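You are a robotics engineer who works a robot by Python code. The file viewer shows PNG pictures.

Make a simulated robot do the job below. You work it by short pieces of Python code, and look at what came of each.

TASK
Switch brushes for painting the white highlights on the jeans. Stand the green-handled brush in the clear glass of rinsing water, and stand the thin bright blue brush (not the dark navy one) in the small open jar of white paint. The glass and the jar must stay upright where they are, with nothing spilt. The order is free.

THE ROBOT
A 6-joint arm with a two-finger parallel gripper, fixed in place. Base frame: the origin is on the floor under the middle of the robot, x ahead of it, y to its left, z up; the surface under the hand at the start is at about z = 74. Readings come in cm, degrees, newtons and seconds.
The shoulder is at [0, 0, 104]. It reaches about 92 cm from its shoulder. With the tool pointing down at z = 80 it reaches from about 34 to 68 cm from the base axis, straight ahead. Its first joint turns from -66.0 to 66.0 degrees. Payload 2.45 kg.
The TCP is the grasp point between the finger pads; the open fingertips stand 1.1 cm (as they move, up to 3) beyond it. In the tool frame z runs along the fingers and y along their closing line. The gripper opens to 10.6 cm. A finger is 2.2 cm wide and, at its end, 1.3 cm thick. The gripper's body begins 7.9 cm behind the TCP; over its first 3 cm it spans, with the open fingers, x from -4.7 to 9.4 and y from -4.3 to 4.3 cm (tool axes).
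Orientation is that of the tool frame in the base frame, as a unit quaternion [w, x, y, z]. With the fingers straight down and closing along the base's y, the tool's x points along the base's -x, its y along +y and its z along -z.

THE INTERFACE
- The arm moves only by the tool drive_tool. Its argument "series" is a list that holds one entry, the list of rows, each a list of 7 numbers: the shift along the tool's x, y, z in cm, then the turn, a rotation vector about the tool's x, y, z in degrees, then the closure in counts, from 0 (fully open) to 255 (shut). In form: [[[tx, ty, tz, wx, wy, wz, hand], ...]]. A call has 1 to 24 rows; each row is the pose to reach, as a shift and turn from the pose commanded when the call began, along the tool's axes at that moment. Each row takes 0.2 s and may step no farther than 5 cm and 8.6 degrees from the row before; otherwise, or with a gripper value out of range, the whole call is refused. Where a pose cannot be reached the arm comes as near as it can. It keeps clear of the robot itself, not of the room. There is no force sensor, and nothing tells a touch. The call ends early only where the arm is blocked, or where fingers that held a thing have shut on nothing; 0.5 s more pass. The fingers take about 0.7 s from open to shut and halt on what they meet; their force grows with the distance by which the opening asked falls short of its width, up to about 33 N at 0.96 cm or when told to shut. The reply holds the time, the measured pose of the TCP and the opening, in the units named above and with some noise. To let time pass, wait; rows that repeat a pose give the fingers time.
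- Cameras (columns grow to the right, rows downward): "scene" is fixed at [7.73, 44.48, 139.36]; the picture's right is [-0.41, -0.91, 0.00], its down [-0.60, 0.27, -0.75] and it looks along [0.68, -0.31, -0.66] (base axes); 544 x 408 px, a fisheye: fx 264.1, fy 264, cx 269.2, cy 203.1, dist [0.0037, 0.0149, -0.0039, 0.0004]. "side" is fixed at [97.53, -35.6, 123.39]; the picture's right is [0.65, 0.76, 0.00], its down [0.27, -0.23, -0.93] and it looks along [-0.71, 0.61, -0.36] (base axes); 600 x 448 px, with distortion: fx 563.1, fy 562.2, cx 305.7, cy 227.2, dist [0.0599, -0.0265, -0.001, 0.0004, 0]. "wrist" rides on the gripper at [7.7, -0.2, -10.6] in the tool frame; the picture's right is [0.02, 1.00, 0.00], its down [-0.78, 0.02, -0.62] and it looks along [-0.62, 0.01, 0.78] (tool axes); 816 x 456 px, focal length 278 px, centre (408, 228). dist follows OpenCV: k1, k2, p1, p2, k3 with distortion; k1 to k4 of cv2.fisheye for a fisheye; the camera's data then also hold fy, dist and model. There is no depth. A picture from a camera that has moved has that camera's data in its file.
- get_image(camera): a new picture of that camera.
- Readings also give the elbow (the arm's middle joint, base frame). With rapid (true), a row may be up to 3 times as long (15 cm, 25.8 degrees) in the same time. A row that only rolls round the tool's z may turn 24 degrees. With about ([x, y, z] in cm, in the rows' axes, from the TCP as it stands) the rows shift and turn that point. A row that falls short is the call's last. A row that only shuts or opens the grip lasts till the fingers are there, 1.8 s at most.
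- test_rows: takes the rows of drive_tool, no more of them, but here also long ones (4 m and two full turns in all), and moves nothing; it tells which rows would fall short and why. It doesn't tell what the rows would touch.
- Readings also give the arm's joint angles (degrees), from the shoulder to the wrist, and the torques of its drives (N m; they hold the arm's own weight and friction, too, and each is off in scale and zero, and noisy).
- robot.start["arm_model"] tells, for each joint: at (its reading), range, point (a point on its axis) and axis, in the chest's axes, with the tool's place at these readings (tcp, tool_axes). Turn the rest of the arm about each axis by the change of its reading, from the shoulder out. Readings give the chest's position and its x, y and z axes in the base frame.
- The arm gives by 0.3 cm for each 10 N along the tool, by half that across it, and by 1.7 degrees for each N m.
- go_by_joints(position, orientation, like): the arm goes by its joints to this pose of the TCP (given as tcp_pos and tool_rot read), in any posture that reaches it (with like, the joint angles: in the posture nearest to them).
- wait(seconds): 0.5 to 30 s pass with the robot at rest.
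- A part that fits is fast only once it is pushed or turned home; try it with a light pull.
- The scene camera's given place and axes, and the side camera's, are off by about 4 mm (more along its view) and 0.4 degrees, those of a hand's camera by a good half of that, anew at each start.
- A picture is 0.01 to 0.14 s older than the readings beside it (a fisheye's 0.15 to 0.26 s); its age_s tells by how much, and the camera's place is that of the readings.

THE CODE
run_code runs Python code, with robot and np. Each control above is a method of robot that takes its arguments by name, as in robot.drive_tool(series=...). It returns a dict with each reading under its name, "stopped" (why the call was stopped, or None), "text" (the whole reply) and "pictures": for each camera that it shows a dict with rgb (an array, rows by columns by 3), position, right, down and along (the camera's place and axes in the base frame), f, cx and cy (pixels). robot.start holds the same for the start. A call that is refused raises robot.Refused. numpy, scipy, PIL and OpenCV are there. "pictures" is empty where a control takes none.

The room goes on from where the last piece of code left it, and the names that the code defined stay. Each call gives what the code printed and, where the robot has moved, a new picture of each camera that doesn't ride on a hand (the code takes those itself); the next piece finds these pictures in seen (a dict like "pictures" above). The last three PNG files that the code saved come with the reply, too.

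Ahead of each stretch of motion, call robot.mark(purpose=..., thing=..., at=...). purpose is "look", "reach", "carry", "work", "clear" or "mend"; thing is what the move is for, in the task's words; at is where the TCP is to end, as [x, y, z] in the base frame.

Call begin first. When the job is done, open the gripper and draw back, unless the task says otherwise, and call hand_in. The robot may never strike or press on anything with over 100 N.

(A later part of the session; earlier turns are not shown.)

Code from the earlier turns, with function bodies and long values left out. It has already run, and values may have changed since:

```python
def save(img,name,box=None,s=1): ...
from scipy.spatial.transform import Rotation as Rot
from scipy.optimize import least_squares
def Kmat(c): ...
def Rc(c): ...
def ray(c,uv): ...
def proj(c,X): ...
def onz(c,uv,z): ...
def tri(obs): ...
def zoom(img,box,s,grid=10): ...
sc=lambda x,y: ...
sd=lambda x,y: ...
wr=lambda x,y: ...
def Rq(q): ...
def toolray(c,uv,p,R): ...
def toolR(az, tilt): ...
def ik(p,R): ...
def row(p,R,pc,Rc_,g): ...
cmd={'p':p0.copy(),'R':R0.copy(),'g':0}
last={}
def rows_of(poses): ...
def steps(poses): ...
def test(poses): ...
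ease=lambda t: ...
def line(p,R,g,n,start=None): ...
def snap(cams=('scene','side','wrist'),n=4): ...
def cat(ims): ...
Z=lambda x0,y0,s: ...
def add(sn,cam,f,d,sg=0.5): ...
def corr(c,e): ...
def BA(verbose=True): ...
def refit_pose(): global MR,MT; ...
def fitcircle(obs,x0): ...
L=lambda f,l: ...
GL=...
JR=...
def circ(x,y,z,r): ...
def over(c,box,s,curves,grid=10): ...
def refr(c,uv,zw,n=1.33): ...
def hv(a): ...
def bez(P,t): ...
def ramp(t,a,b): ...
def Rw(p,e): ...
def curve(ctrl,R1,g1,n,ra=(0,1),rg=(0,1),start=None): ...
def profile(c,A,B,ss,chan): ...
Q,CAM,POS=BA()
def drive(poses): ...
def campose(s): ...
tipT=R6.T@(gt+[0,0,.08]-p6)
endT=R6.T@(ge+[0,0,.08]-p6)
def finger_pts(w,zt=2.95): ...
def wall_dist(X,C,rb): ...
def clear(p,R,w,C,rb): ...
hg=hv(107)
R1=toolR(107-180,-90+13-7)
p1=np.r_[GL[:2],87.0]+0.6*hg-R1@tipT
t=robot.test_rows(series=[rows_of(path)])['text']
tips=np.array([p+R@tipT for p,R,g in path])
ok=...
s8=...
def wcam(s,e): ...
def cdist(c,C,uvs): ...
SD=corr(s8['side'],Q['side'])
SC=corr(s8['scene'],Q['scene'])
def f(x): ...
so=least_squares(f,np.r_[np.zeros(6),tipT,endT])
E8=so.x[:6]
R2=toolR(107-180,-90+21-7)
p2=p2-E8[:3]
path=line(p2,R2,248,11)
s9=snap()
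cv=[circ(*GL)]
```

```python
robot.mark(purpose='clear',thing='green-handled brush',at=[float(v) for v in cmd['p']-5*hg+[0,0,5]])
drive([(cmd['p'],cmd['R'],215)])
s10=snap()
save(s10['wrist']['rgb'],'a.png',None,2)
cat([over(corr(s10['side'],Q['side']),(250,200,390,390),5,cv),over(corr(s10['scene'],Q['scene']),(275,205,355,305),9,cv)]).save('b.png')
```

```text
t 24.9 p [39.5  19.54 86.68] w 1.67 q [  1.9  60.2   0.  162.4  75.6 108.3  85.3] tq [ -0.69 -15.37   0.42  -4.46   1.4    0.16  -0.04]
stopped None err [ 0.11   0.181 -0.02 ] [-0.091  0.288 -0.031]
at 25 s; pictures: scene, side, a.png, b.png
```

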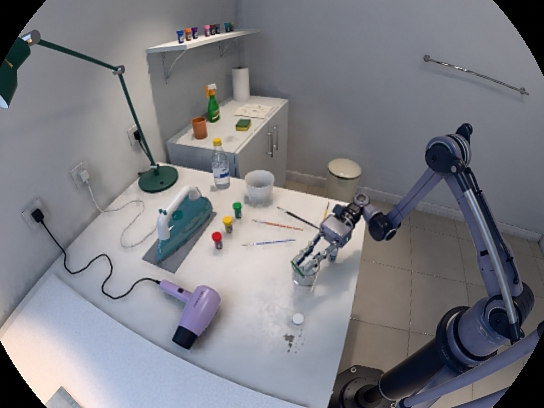

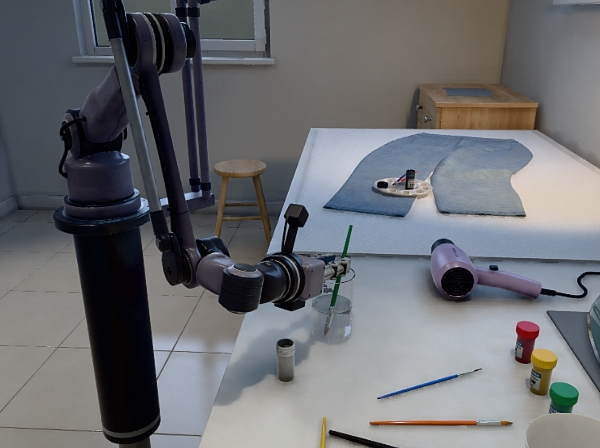

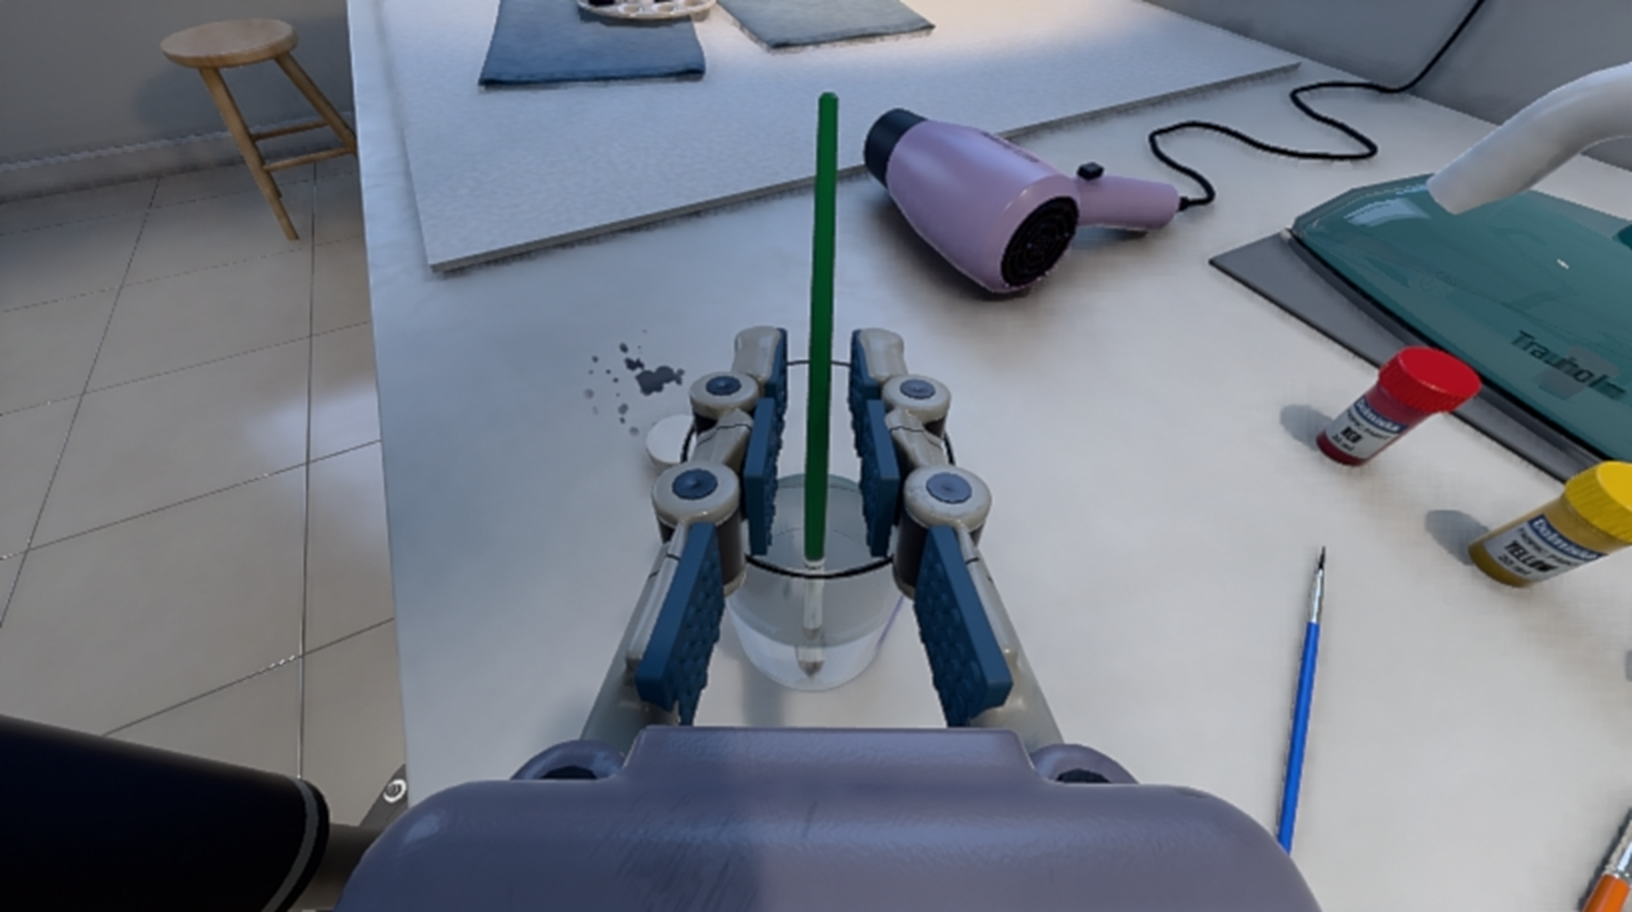

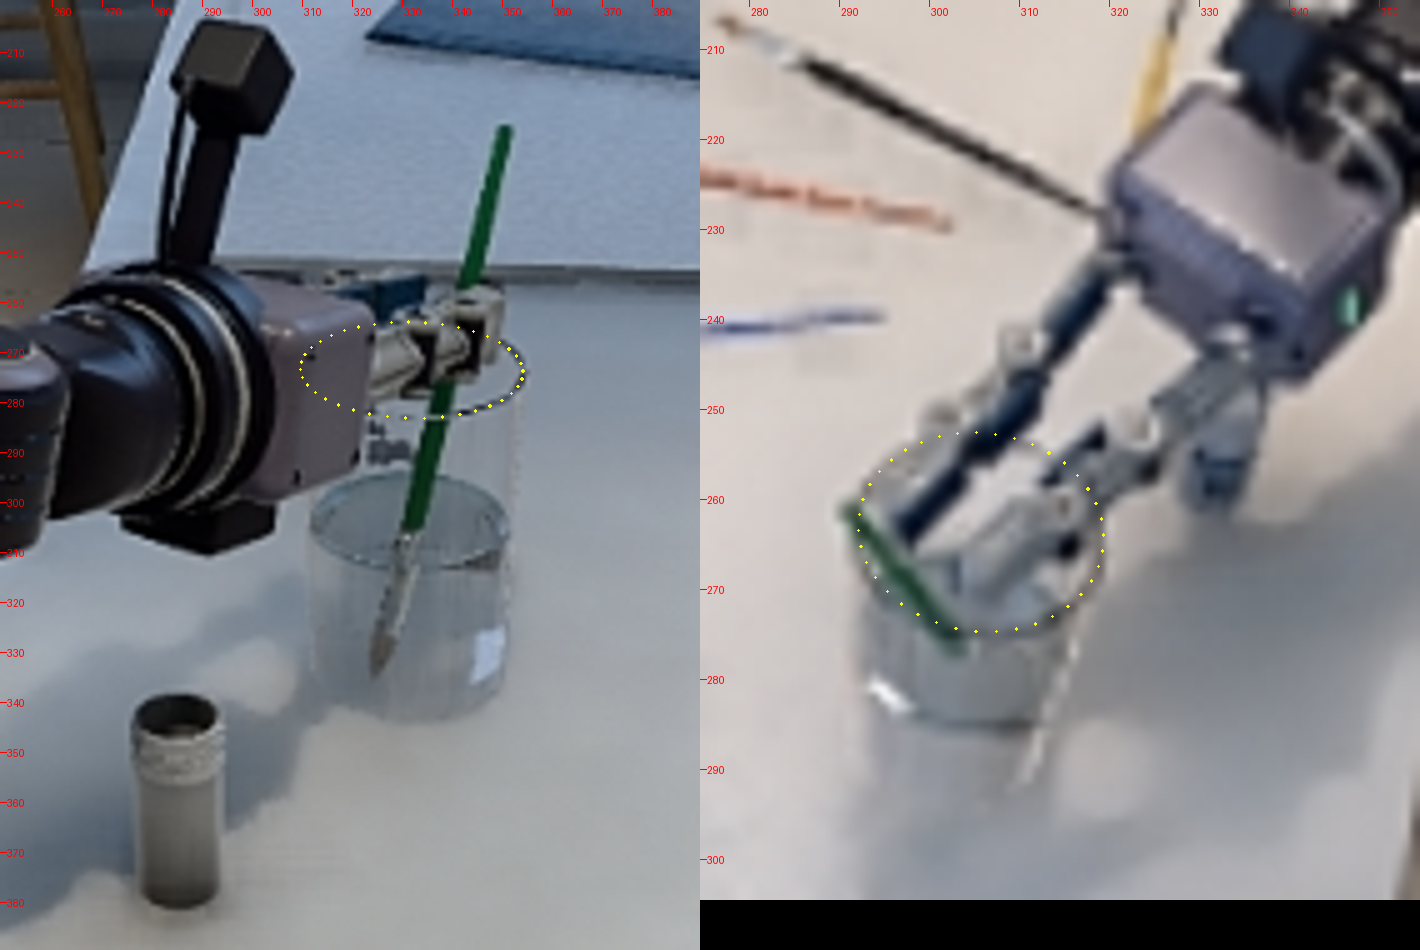

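```python
def trap(t,a=.22):
    t=np.clip(t,0,1);v=1/(1-a)
    return v*t*t/(2*a) if t<a else (1-v*(1-t)**2/(2*a) if t>1-a else v*(t-a/2))
def curve2(ctrl,R1,g1,n,ra=(0,1),start=None):
    ps,Rs,gs=start or (cmd['p'],cmd['R'],cmd['g'])
    e0=ik(ps,Rs)[3:6];e1=ik(ctrl[-1],R1)[3:6];out=[]
    for t in np.arange(1,n+1)/n:
        p=bez([ps]+ctrl,ease(t));out.append((p,Rw(p,e0+(e1-e0)*trap((t-ra[0])/(ra[1]-ra[0]))),g1))
    return out
bt=Q['b_tip'].copy();be=Q['b_end'].copy();bt[2]=be[2]=74.05;bd=(bt-be)/np.linalg.norm(bt-be);baz=np.degrees(np.arctan2(bd[1],bd[0]))
Rb=toolR(baz,0);pb=bt-9*bd;pb[2]=76.75;print(pb,baz)
back=line(cmd['p']-4.5*hg+[0,0,4.5],cmd['R'],215,4)
pre=pb+[0,0,3.5]
path=curve2([back[-1][0]+[5,-2,3],pre+[0,0,10],pre],Rb,215,20,(0,.95),start=back[-1])
body=np.r_[finger_pts(1.7),[[x,y,z] for x in(4,7,9.6) for y in(-2,2) for z in(-9,-11,-13.5)]]
gbr=np.linspace(np.r_[GL[:2],74.4]-2.7*hg,np.r_[GL[:2],90.3]+6.1*hg,20)
for p,R,g in back+path:
    X=p+body@R.T;print(p,round(wall_dist(X,GL,3.1),1),round(wall_dist(X,JR,1.2),1),np.linalg.norm(X[:,None]-gbr,axis=2).min().round(1),X[:,2].min().round(1),ik(p,R).round())
test(back+path)
```

```text
[58.031 21.688 76.75 ] 72.54028012202353
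[39.595 18.687 87.403] 1.2 5.8 2.1 84.8 [  3.  59. 161.  75. 109.  85.  38.]
[40.048 17.207 88.95 ] 2.6 7.0 4.1 86.3 [  5.  56. 158.  75. 111.  85.  38.]
[40.5   15.728 90.497] 3.9 8.6 6.2 87.8 [  6.  54. 156.  75. 113.  84.  38.]
[40.706 15.056 91.2  ] 4.5 9.3 7.1 88.6 [  7.  53. 154.  75. 113.  84.  38.]
[40.815 15.014 91.264] 4.5 9.4 7.2 88.6 [  7.  53. 154.  74. 113.  83.  38.]
[41.142 14.912 91.436] 4.5 9.7 7.5 88.9 [  7.  52. 153.  72. 113.  79.  38.]
[41.694 14.805 91.67 ] 4.5 10.2 7.8 89.3 [  7.  50. 150.  69. 112.  74.  38.]
[42.481 14.755 91.912] 4.4 10.6 8.2 89.2 [  6.  47. 147.  65. 110.  66.  39.]
[43.511 14.824 92.101] 4.4 11.3 8.6 89.0 [  5.  45. 143.  60. 109.  57.  39.]
[44.773 15.054 92.18 ] 4.5 11.7 9.0 88.8 [  3.  44. 139.  55. 107.  48.  40.]
[46.237 15.467 92.101] 5.1 11.6 9.4 88.5 [  1.  44. 135.  50. 106.  39.  42.]
[47.851 16.056 91.824] 5.5 12.0 10.1 88.1 [ -1.  44. 131.  45. 104.  30.  44.]
[49.547 16.791 91.326] 6.1 12.7 11.1 87.5 [ -3.  46. 127.  40. 102.  20.  45.]
[51.243 17.622 90.6  ] 7.2 13.1 12.2 86.8 [ -5.  48. 124.  35. 101.  11.  47.]
[52.855 18.487 89.656] 8.7 13.9 13.1 85.9 [ -8.  50. 121.  30.  99.   2.  49.]
[54.306 19.32  88.522] 9.6 14.8 13.8 84.9 [-10.  53. 119.  25.  98.  -7.  50.]
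[55.535 20.063 87.242] 10.4 15.8 14.5 83.7 [-12.  55. 118.  20.  96. -16.  51.]
[56.504 20.674 85.874] 11.1 16.4 15.1 82.4 [-15.  57. 117.  15.  95. -25.  52.]
[57.203 21.13  84.491] 11.5 16.3 15.4 81.2 [-17.  59. 118.  10.  93. -35.  52.]
[57.653 21.43  83.173] 11.9 15.6 15.5 80.0 [-18.  60. 119.   5.  92. -42.  52.]
[57.899 21.597 82.005] 12.1 15.2 15.6 78.9 [-20.  61. 120.   2.  91. -48.  52.]
[58.002 21.668 81.076] 12.1 14.8 15.6 78.1 [-20.  62. 122.   1.  90. -51.  52.]
[58.029 21.687 80.467] 12.1 14.5 15.6 77.5 [-20.  62. 122.  -0.  90. -52.  52.]
[58.031 21.688 80.25 ] 12.0 14.4 15.6 77.3 [-20.  63. 123.  -0.  90. -52.  52.]
24 (np.float64(2.1876116042958818), np.float64(12.022170983441475)) every row is in reach
at 25 s; pictures: scene, side
```

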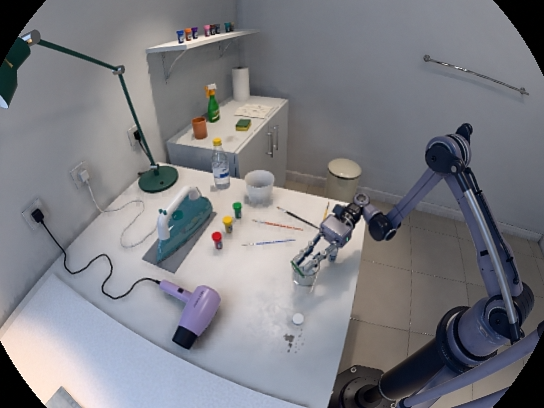

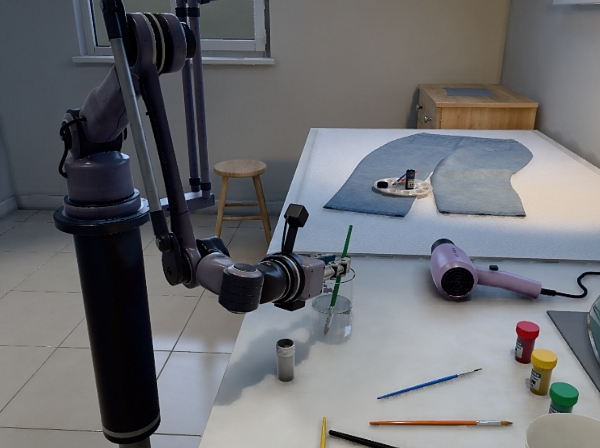

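```python
def curve3(ctrl,R1,g1,n,a=.11,start=None):
    ps,Rs,gs=start or (cmd['p'],cmd['R'],cmd['g'])
    e0=ik(ps,Rs)[3:6];e1=ik(ctrl[-1],R1)[3:6]
    ts=np.arange(0,n+1)/n;P=[bez([ps]+ctrl,ease(t)) for t in ts];want=np.array([trap(t,a) for t in ts]);u=want.copy()
    for it in range(8):
        RR=[Rw(p,e0+(e1-e0)*v) for p,v in zip(P,u)]
        c=np.r_[0,np.cumsum([Rot.from_matrix(A.T@B).magnitude() for A,B in zip(RR,RR[1:])])];u=np.interp(want,c/c[-1],u)
    return [(p,R,g1) for p,R in zip(P[1:],RR[1:])]
path=curve3([back[-1][0]+[5,-2,3],pre+[0,0,10],pre],Rb,215,24,start=back[-1])
print(steps(back+path))
cl=[min(wall_dist(p+body@R.T,GL,3.1),wall_dist(p+body@R.T,JR,1.2),np.linalg.norm((p+body@R.T)[:,None]-gbr,axis=2).min()) for p,R,g in path];print(np.round(cl,1))
if steps(back+path)[1]<8.58 and min(cl)>3:
    robot.mark(purpose='clear',thing='green-handled brush',at=[float(v) for v in back[-1][0]])
    r=drive(back)
    if not r['stopped']:
        robot.mark(purpose='reach',thing='thin bright blue brush',at=[float(v) for v in pb])
        drive(path)
    s11=snap();print(campose(s11))
    save(s11['wrist']['rgb'],'a.png',None,2)
    zoom(s11['side']['rgb'],(365,300,500,410),9).save('b.png')
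    zoom(s11['wrist']['rgb'],(340,0,480,340),4).save('c.png')
```

```text
(np.float64(2.1876116042958818), np.float64(7.598111274584025))
[ 4.5  4.4  4.2  4.1  4.1  4.2  4.5  5.   5.3  5.6  6.3  7.3  8.4  9.4 10.2 10.9 11.5 11.8 11.9 11.9 12.2 12.2 12.1 12. ]
t 26.1 p [40.59 15.18 91.28] w 1.67 q [  7.1  53.3   0.  154.6  75.  113.3  83.8] tq [ -0.77 -15.     0.36  -5.79   1.4    0.27   0.05]
stopped None err [-0.116  0.124  0.08 ] [-0.049  0.232 -0.084]
t 31.2 p [57.97 21.79 80.38] w 1.67 q [-20.5  62.6   0.  122.5   0.4  89.8 -52.1] tq [ -0.15 -20.74   0.43  -9.39  -0.01   0.01  -0.03]
stopped None err [-0.061  0.102  0.13 ] [-0.142 -0.388  0.039]
(array([57.969, 21.859, 80.224]), array([[-0.299, -0.954,  0.002],
       [-0.954,  0.299,  0.008],
       [-0.008,  0.   , -1.   ]]))
at 31 s; pictures: scene, side, a.png, b.png, c.png
```

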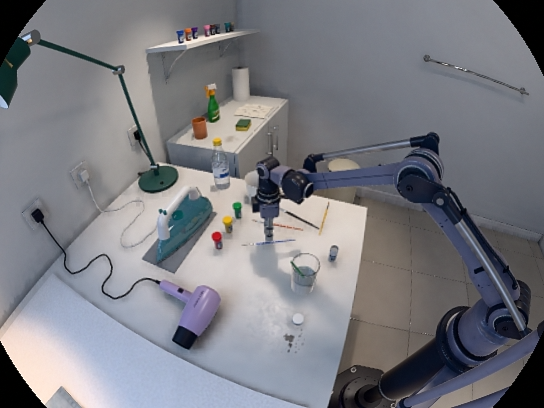

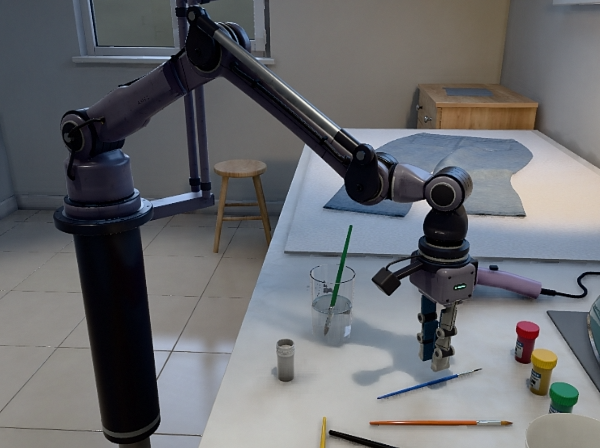

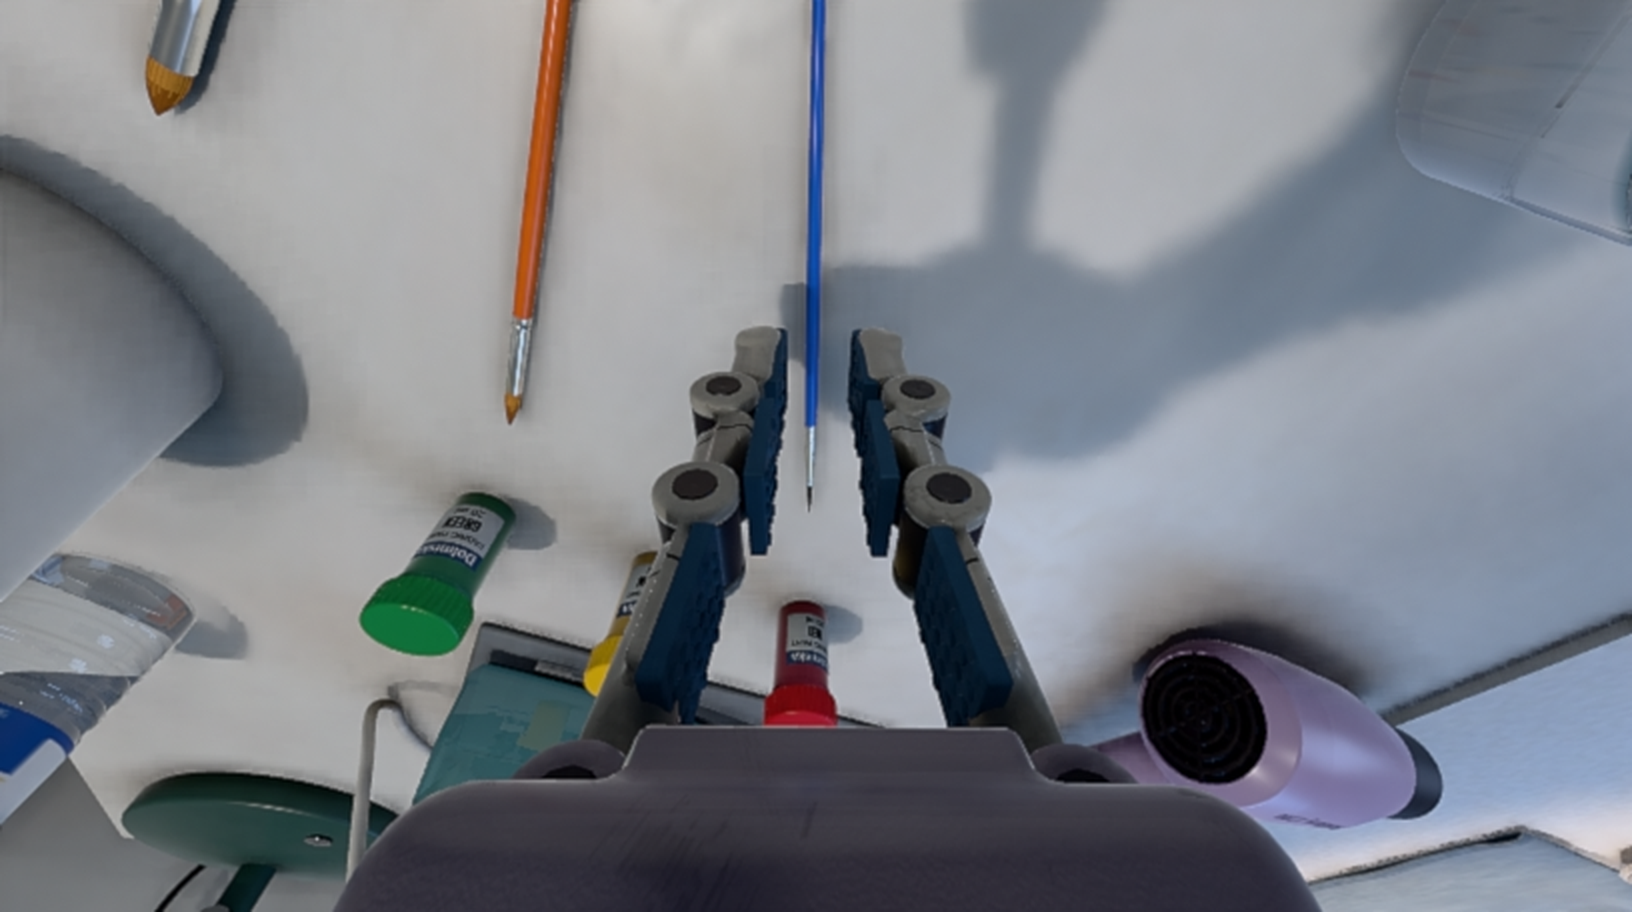

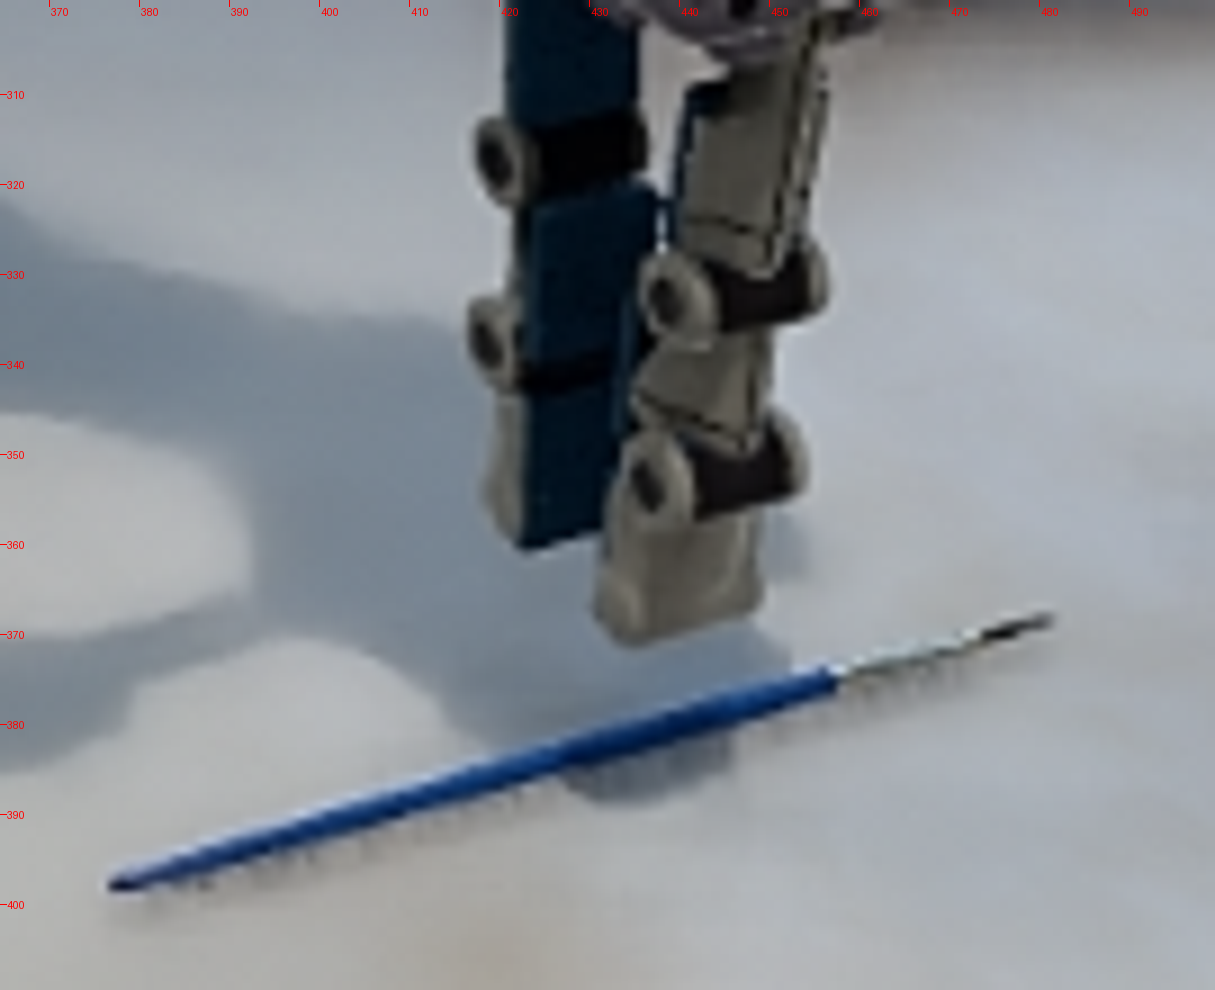

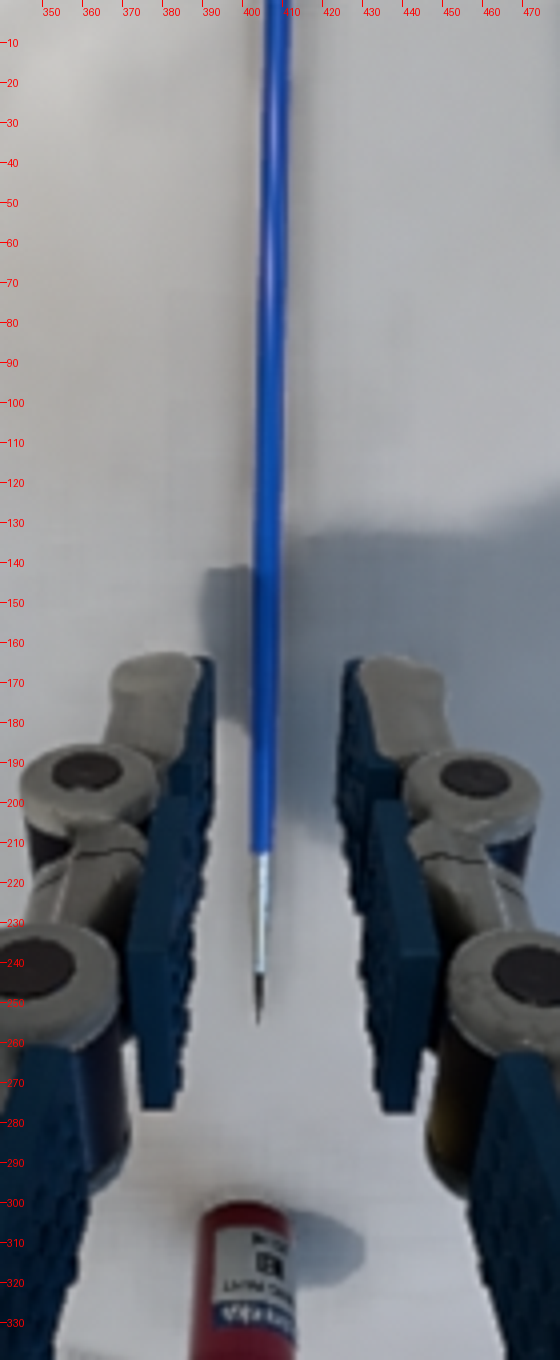

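```python
def Kp(n,w,zt): return np.array([n[0]*Q['k'][0],n[1]*(w/2+Q['k'][1]),zt-Q['k'][2+n[2]]])
zs=Z(365,300,9)
def f(x):
    c,p,R=wcam(s11,x[:6])
    r=[proj(c,Q[k])[0]-uv for k,uv in {'b_tip':(404.6,256.3),'b_fer':(405.4,213.2),'o_tip':(255,212.5)}.items()]
    r+=[2*(proj(SD,p+R@Kp(n,1.67,2.99))[0]-zs(*uv)) for n,uv in {(1,-1,0):(648,484),(1,-1,1):(664,298),(1,1,0):(486,343),(1,1,1):(492,162)}.items()]
    return np.r_[np.concatenate(r),x[:3]/.3*.5,x[3:6]/.3*.5]
so=least_squares(f,np.zeros(6));print(so.x,so.fun)
c,p,R=wcam(s11,so.x);print(p,R)
for uv in [(404.6,256.3),(405.4,213.2),(406.6,140),(409.6,0)]: print(R.T@(onz(c,uv,73.98)-p))
```

```text
[-0.03  -0.017  0.021  0.124 -0.015 -0.046] [-0.14   0.225  0.019 -0.072  0.1   -0.261 -0.194  0.369 -0.301 -0.107 -0.508 -0.07   0.944 -0.095 -0.049 -0.029  0.036  0.207 -0.024 -0.076]
[57.94  21.842 80.245] [[-0.3   -0.954  0.003]
 [-0.954  0.3    0.01 ]
 [-0.01   0.001 -1.   ]]
[-8.786 -0.126  6.356]
[-4.357 -0.135  6.311]
[ 1.144 -0.157  6.254]
[ 7.752 -0.15   6.186]
at 31 s; pictures: none, as the robot has not moved
```

```python
cmd['p']=p.copy();cmd['R']=Rot.from_matrix([R,s11['R'],campose(s11)[1]]).mean().as_matrix()
pb=bt-9*bd;pb[2]=76.63
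path=line(pb,Rb,215,6)
robot.mark(purpose='reach',thing='thin bright blue brush',at=[float(v) for v in pb])
drive(path)
s12=snap();print(campose(s12))
zoom(s12['side']['rgb'],(365,300,500,410),9).save('b.png')
zoom(s12['wrist']['rgb'],(340,0,480,340),4).save('c.png')
```

```text
t 32.7 p [58.12 21.64 76.91] w 1.67 q [-20.4  66.8   0.  125.6   0.   90.1 -52.1] tq [ -0.38 -17.49   0.4   -6.87  -0.11   0.05  -0.05]
stopped None err [ 0.089 -0.048  0.28 ] [-0.16   0.025  0.039]
(array([57.968, 21.568, 76.92 ]), array([[-0.3  , -0.954, -0.001],
       [-0.954,  0.3  ,  0.   ],
       [ 0.   ,  0.001, -1.   ]]))
at 33 s; pictures: scene, side, b.png, c.png
```

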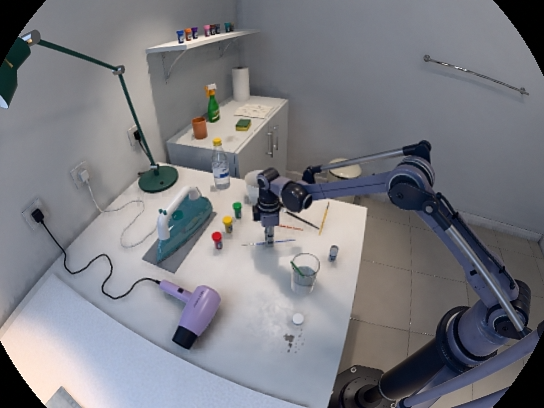

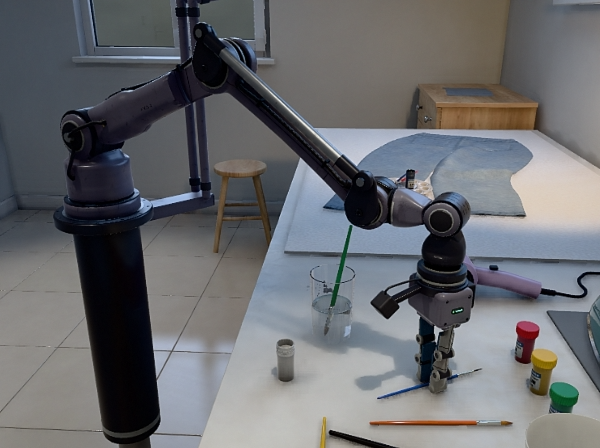

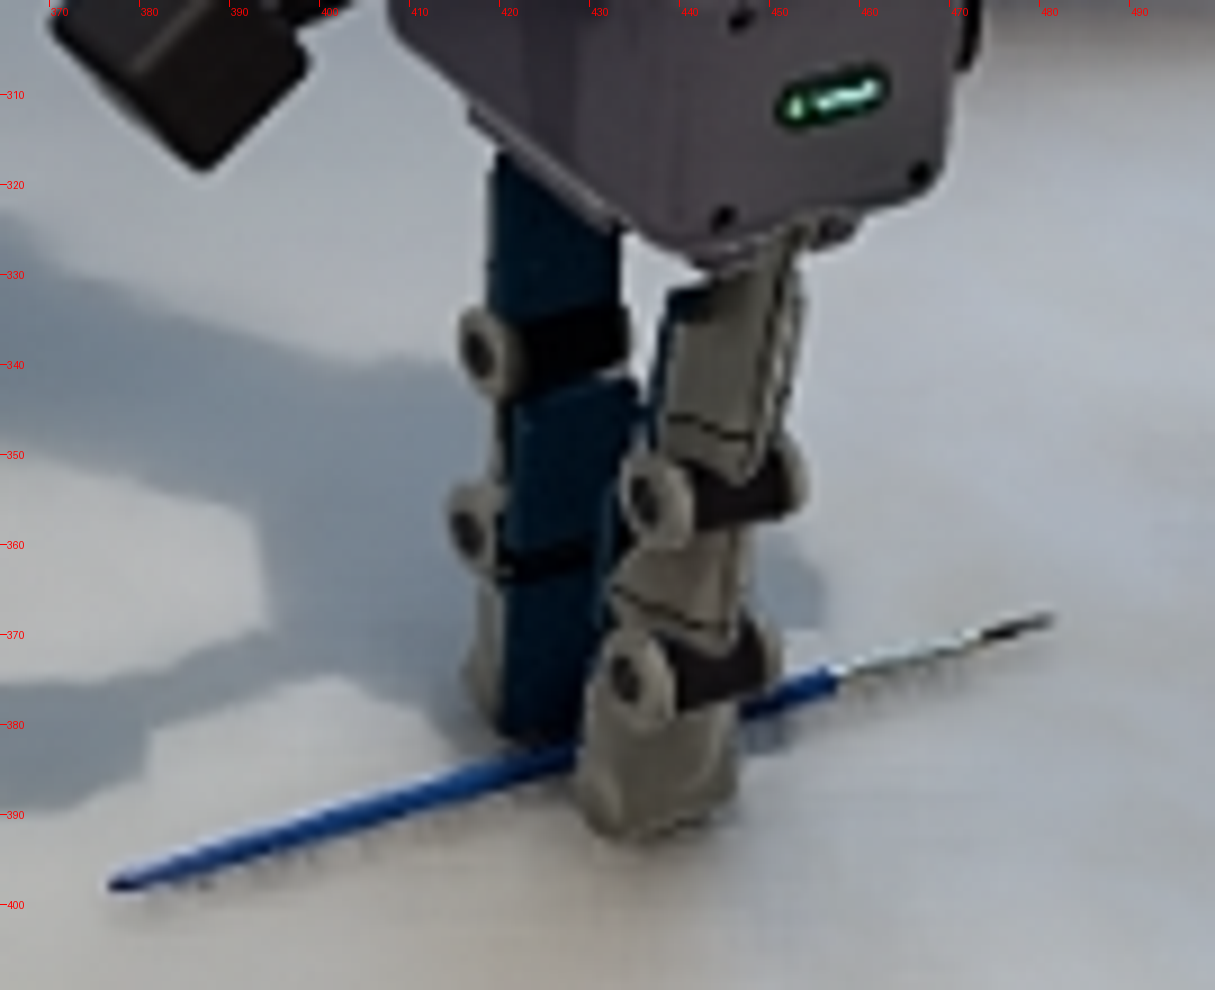

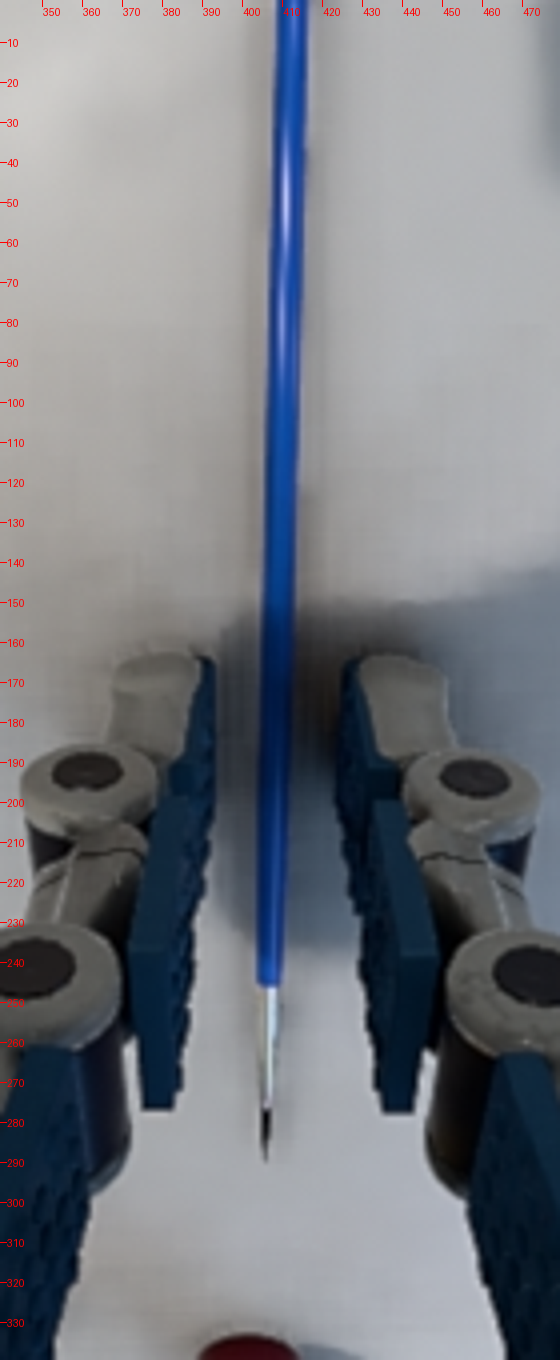

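```python
r=drive([(cmd['p'],cmd['R'],253)])
s13=snap();print(campose(s13)[0])
if 0.3<last['w']<0.55:
    robot.mark(purpose='carry',thing='thin bright blue brush',at=[43.3,5.8,83.6])
    drive(line(cmd['p']+[0,0,3.5],cmd['R'],253,4))
s14=snap();print(campose(s14)[0])
cat([zoom(s['wrist']['rgb'],(340,0,480,340),4) for s in (s13,s14)]).save('a.png')
zoom(s14['side']['rgb'],(365,300,500,410),9).save('b.png')
```

```text
t 33.7 p [58.17 21.66 76.89] w 0.43 q [-20.4  67.    0.  125.6  -0.2  90.2 -52. ] tq [ -0.81 -18.74   0.53  -7.52  -0.08   0.14  -0.05]
stopped None err [ 0.139 -0.028  0.26 ] [-0.068  0.092  0.107]
[58.119 21.538 76.869]
t 34.9 p [58.29 21.66 80.15] w 0.43 q [-20.5  63.1   0.  122.2  -0.2  90.2 -51.9] tq [ -0.81 -20.77   0.64  -9.31  -0.05   0.     0.  ]
stopped None err [ 0.259 -0.028  0.02 ] [-0.043  0.253 -0.054]
[58.179 21.806 80.065]
at 35 s; pictures: scene, side, a.png, b.png
```

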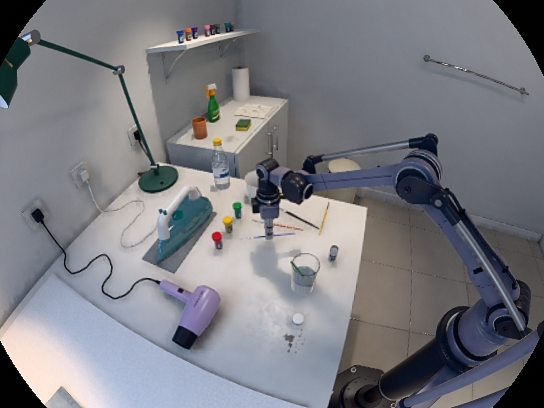

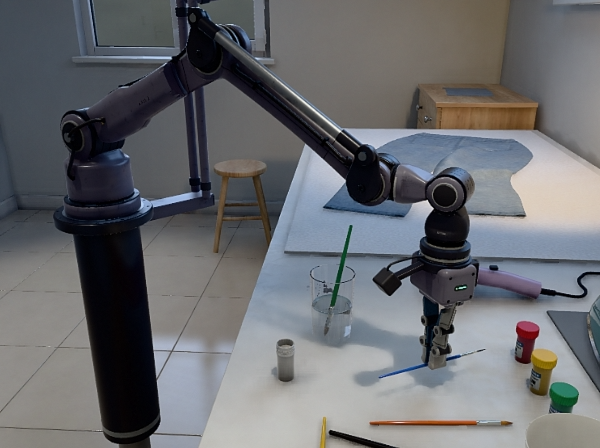

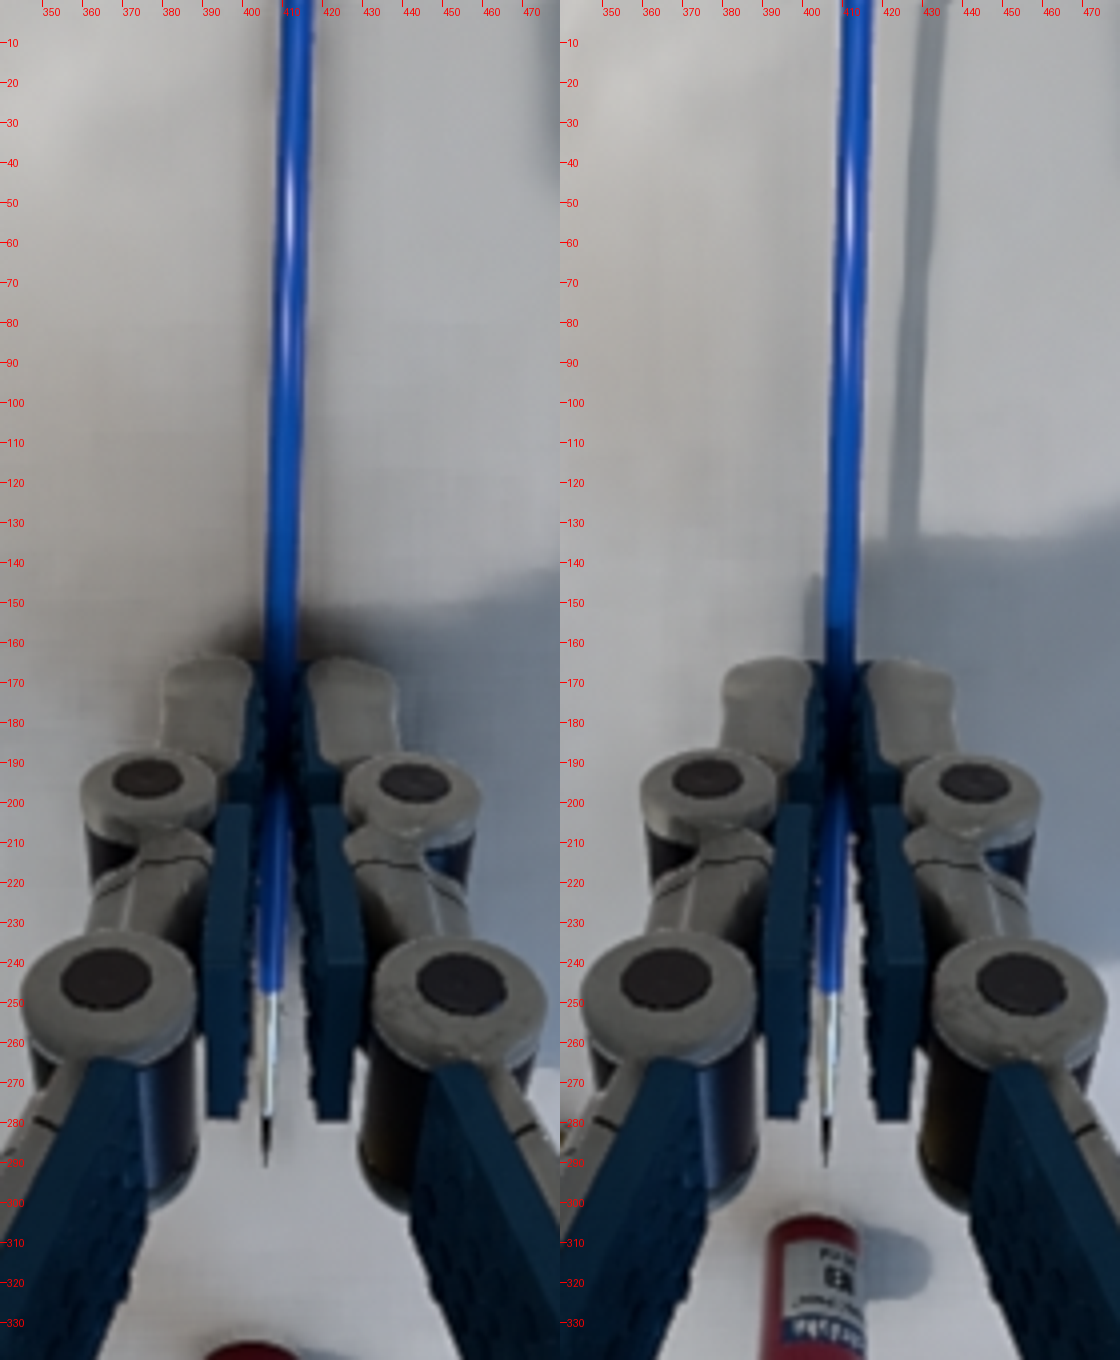

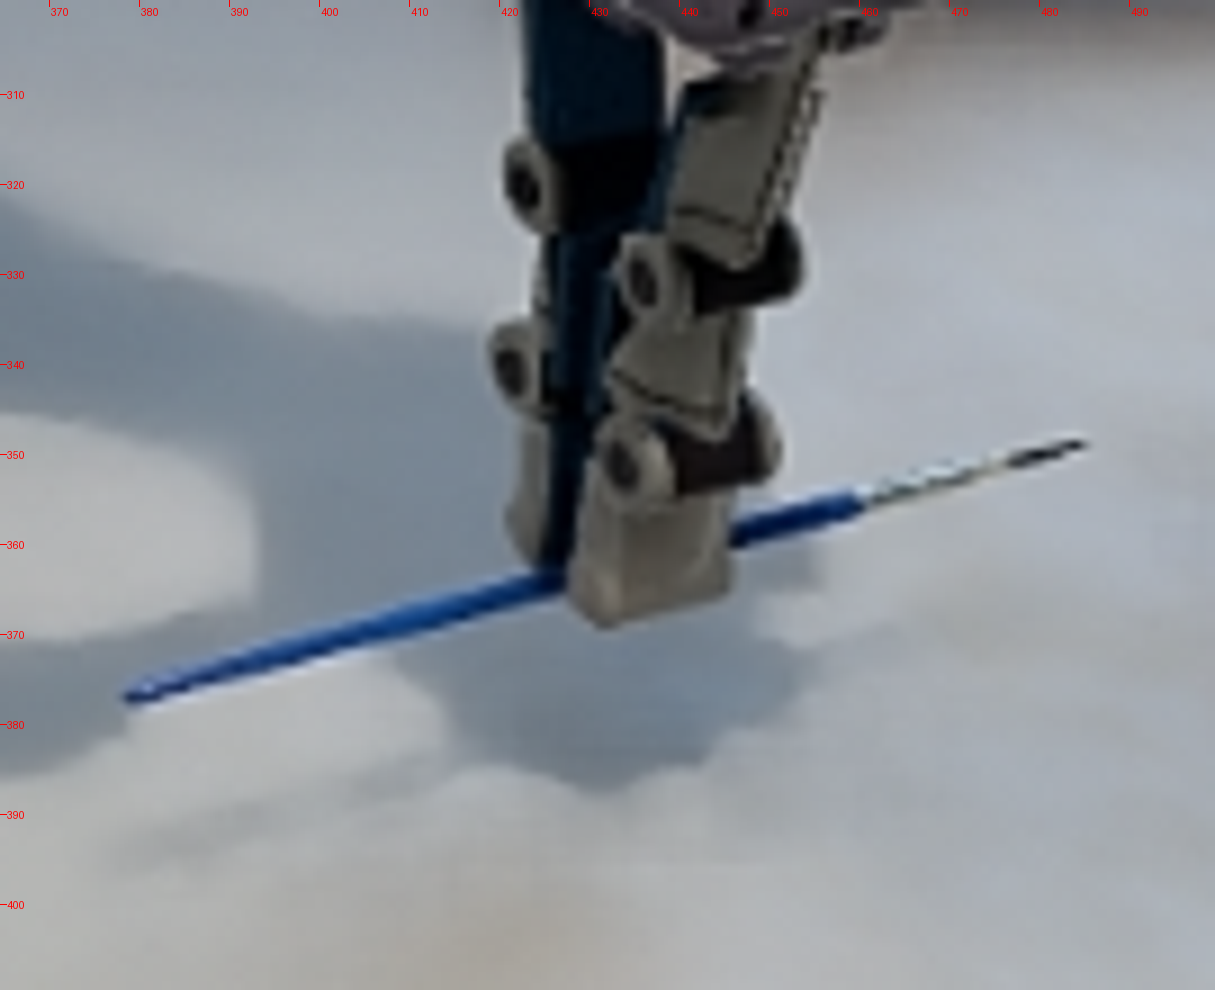

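```python
p,R=campose(s14);cmd['p']=(p+s14['p'])/2;cmd['R']=Rot.from_matrix([R,s14['R'],cmd['R']]).mean().as_matrix()
c,p,R=wcam(s14,np.zeros(6));o,d=toolray(c,(406.4,292),p,R);tipT=o+d*(2.82-o[2])/d[2];endT=tipT+[17.75,0,0];print(tipT)
hb=hv(87);R1=toolR(87-180,-90+6);p1=np.r_[JR[:2],81.3]+0.3*hb-R1@tipT-E8[:3]
R2=toolR(87-180,-90+12);p2=np.r_[JR[:2],74.5]-0.5*hb-R2@tipT-E8[:3]
print(p1,ik(p1,R1),p2,ik(p2,R2))
path=curve3([cmd['p']+[0,0,13],p1+[7,1,4],p1],R1,253,24)
body=np.r_[finger_pts(.45),[[x,y,z] for x in(4,7,9.6) for y in(-2,2) for z in(-9,-11,-13.5)],np.linspace(tipT,endT,30)]
for p,R,g in path:
    X=p+body@R.T;print(p,p+R@tipT,round(wall_dist(X,GL,3.1),1),round(wall_dist(X,JR,1.2),1),np.linalg.norm(X[:,None]-gbr,axis=2).min().round(1),X[:,2].min().round(1),ik(p,R).round())
test(path)
```

```text
[-9.011  0.03   2.82 ]
[43.153  5.648 90.739] [ 21.809  57.9   162.245  83.664 108.702  87.961  36.846] [43.162  5.826 84.083] [ 21.149  65.654 166.724  77.391 107.739  86.101  38.181]
[58.234 21.732 80.304] [61.102 30.289 77.527] 12.3 12.4 16.1 77.3 [-20.  63. 122.   1.  90. -51.  52.]
[58.225 21.716 80.862] [61.669 30.119 78.276] 12.7 12.0 15.5 77.8 [-19.  63. 121.   3.  91. -47.  52.]
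[58.19  21.652 81.721] [62.536 29.702 79.38 ] 12.1 11.4 14.5 78.5 [-18.  62. 120.   6.  92. -42.  53.]
[58.105 21.497 82.811] [63.365 29.031 80.636] 10.8 10.9 13.5 79.5 [-17.  62. 118.  10.  92. -35.  53.]
[57.943 21.205 84.06 ] [64.03  28.104 81.936] 9.5 10.7 12.7 80.7 [-15.  61. 117.  14.  93. -29.  53.]
[57.678 20.74  85.39 ] [64.487 26.906 83.208] 8.2 10.8 12.0 82.1 [-14.  59. 117.  17.  94. -23.  53.]
[57.289 20.074 86.734] [64.701 25.432 84.383] 7.0 11.1 11.4 83.4 [-12.  58. 117.  21.  95. -17.  52.]
[56.765 19.2   88.026] [64.643 23.698 85.408] 6.0 11.7 10.9 84.7 [-10.  56. 117.  24.  96. -11.  52.]
[56.098 18.127 89.215] [64.299 21.739 86.24 ] 5.5 12.5 10.7 85.8 [ -8.  53. 118.  28.  96.  -5.  51.]
[55.292 16.882 90.257] [63.666 19.608 86.851] 5.8 13.3 10.6 86.8 [ -5.  51. 119.  32.  97.   1.  50.]
[54.359 15.511 91.124] [62.753 17.375 87.222] 6.6 14.2 10.7 87.2 [ -3.  49. 121.  35.  98.   7.  48.]
[53.319 14.066 91.798] [61.581 15.123 87.351] 7.6 13.8 11.1 87.4 [ -0.  47. 124.  39.  99.  13.  47.]
[52.197 12.609 92.274] [60.179 12.941 87.241] 8.7 13.2 11.6 87.2 [  3.  45. 127.  42. 100.  19.  46.]
[51.024 11.203 92.557] [58.587 10.923 86.912] 9.5 12.6 12.2 86.9 [  5.  44. 130.  46. 100.  25.  44.]
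[49.832  9.904 92.663] [56.848  9.153 86.388] 10.1 11.7 12.9 86.4 [  8.  43. 133.  50. 101.  31.  42.]
[48.656  8.758 92.615] [55.01   7.709 85.709] 10.1 11.0 13.7 85.7 [ 11.  43. 137.  53. 102.  37.  41.]
[47.528  7.797 92.442] [53.12   6.645 84.922] 10.1 10.0 14.5 84.9 [ 13.  43. 141.  57. 103.  44.  39.]
[46.479  7.037 92.18 ] [51.228  5.994 84.086] 10.1 8.2 15.3 84.1 [ 16.  44. 145.  62. 104.  51.  38.]
[45.536  6.475 91.864] [49.376  5.754 83.268] 10.1 6.3 15.7 83.3 [ 18.  46. 149.  66. 105.  58.  37.]
[44.723  6.09  91.533] [47.603  5.894 82.543] 9.9 4.5 15.6 82.5 [ 19.  49. 153.  71. 106.  66.  37.]
[44.061  5.853 91.223] [45.94   6.346 81.983] 9.6 3.0 14.6 82.0 [ 21.  52. 157.  75. 107.  74.  36.]
[43.567  5.723 90.969] [44.493  6.95  81.652] 9.5 2.4 13.4 81.7 [ 21.  55. 160.  80. 108.  82.  37.]
[43.26   5.665 90.799] [43.588  7.364 81.517] 9.4 2.4 12.7 81.5 [ 22.  57. 162.  83. 108.  86.  37.]
[43.153  5.648 90.739] [43.281  7.507 81.482] 9.2 2.3 12.5 81.5 [ 22.  58. 162.  84. 109.  88.  37.]
24 (np.float64(1.9036336243892245), np.float64(8.423938042537415)) every row is in reach
at 35 s; pictures: scene, side
```

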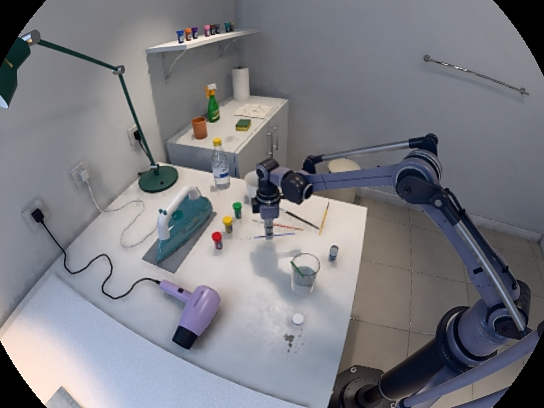

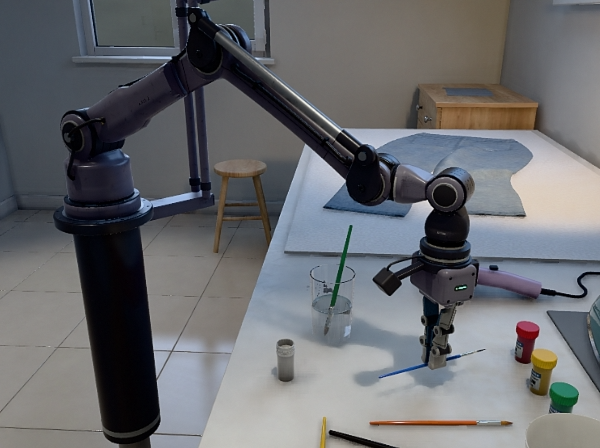

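```python
HB=89.5;hb=hv(HB);R1=toolR(HB-180,-90+6);p1=np.r_[JR[:2],81.1]+0.3*hb-R1@tipT-E8[:3]
path=curve3([cmd['p']+[0,0,13],p1+[7,1,4],p1],R1,253,24)
t=robot.test_rows(series=[rows_of(path)])['text'];print(t,steps(path))
if t.startswith('every') and steps(path)[1]<8.58:
    drive(path)
    s15=snap();print(campose(s15)[0])
    c,p,R=wcam(s15,E8);cv=[p+np.linspace(tipT,endT,6)@R.T,circ(*JR)[::2]]
    over(c,(350,230,470,370),8,cv).save('a.png')
    cat([over(corr(s15['side'],Q['side']),(250,195,330,390),6,cv),over(corr(s15['scene'],Q['scene']),(305,175,375,275),11,cv)]).save('b.png')
    save(s15['wrist']['rgb'],'c.png',None,2)
```

```text
every row is in reach (np.float64(1.8938973643898038), np.float64(8.342766584690517))
t 40.2 p [43.09  5.59 90.55] w 0.43 q [ 21.4  58.7   0.  160.7  83.2 111.   87.5] tq [ -0.59 -15.06   0.25  -4.59   1.45   0.1    0.03]
stopped None err [-0.131 -0.055  0.011] [ 0.094 -0.477 -0.091]
[43.175  5.501 90.5  ]
at 40 s; pictures: scene, side, a.png, b.png, c.png
```

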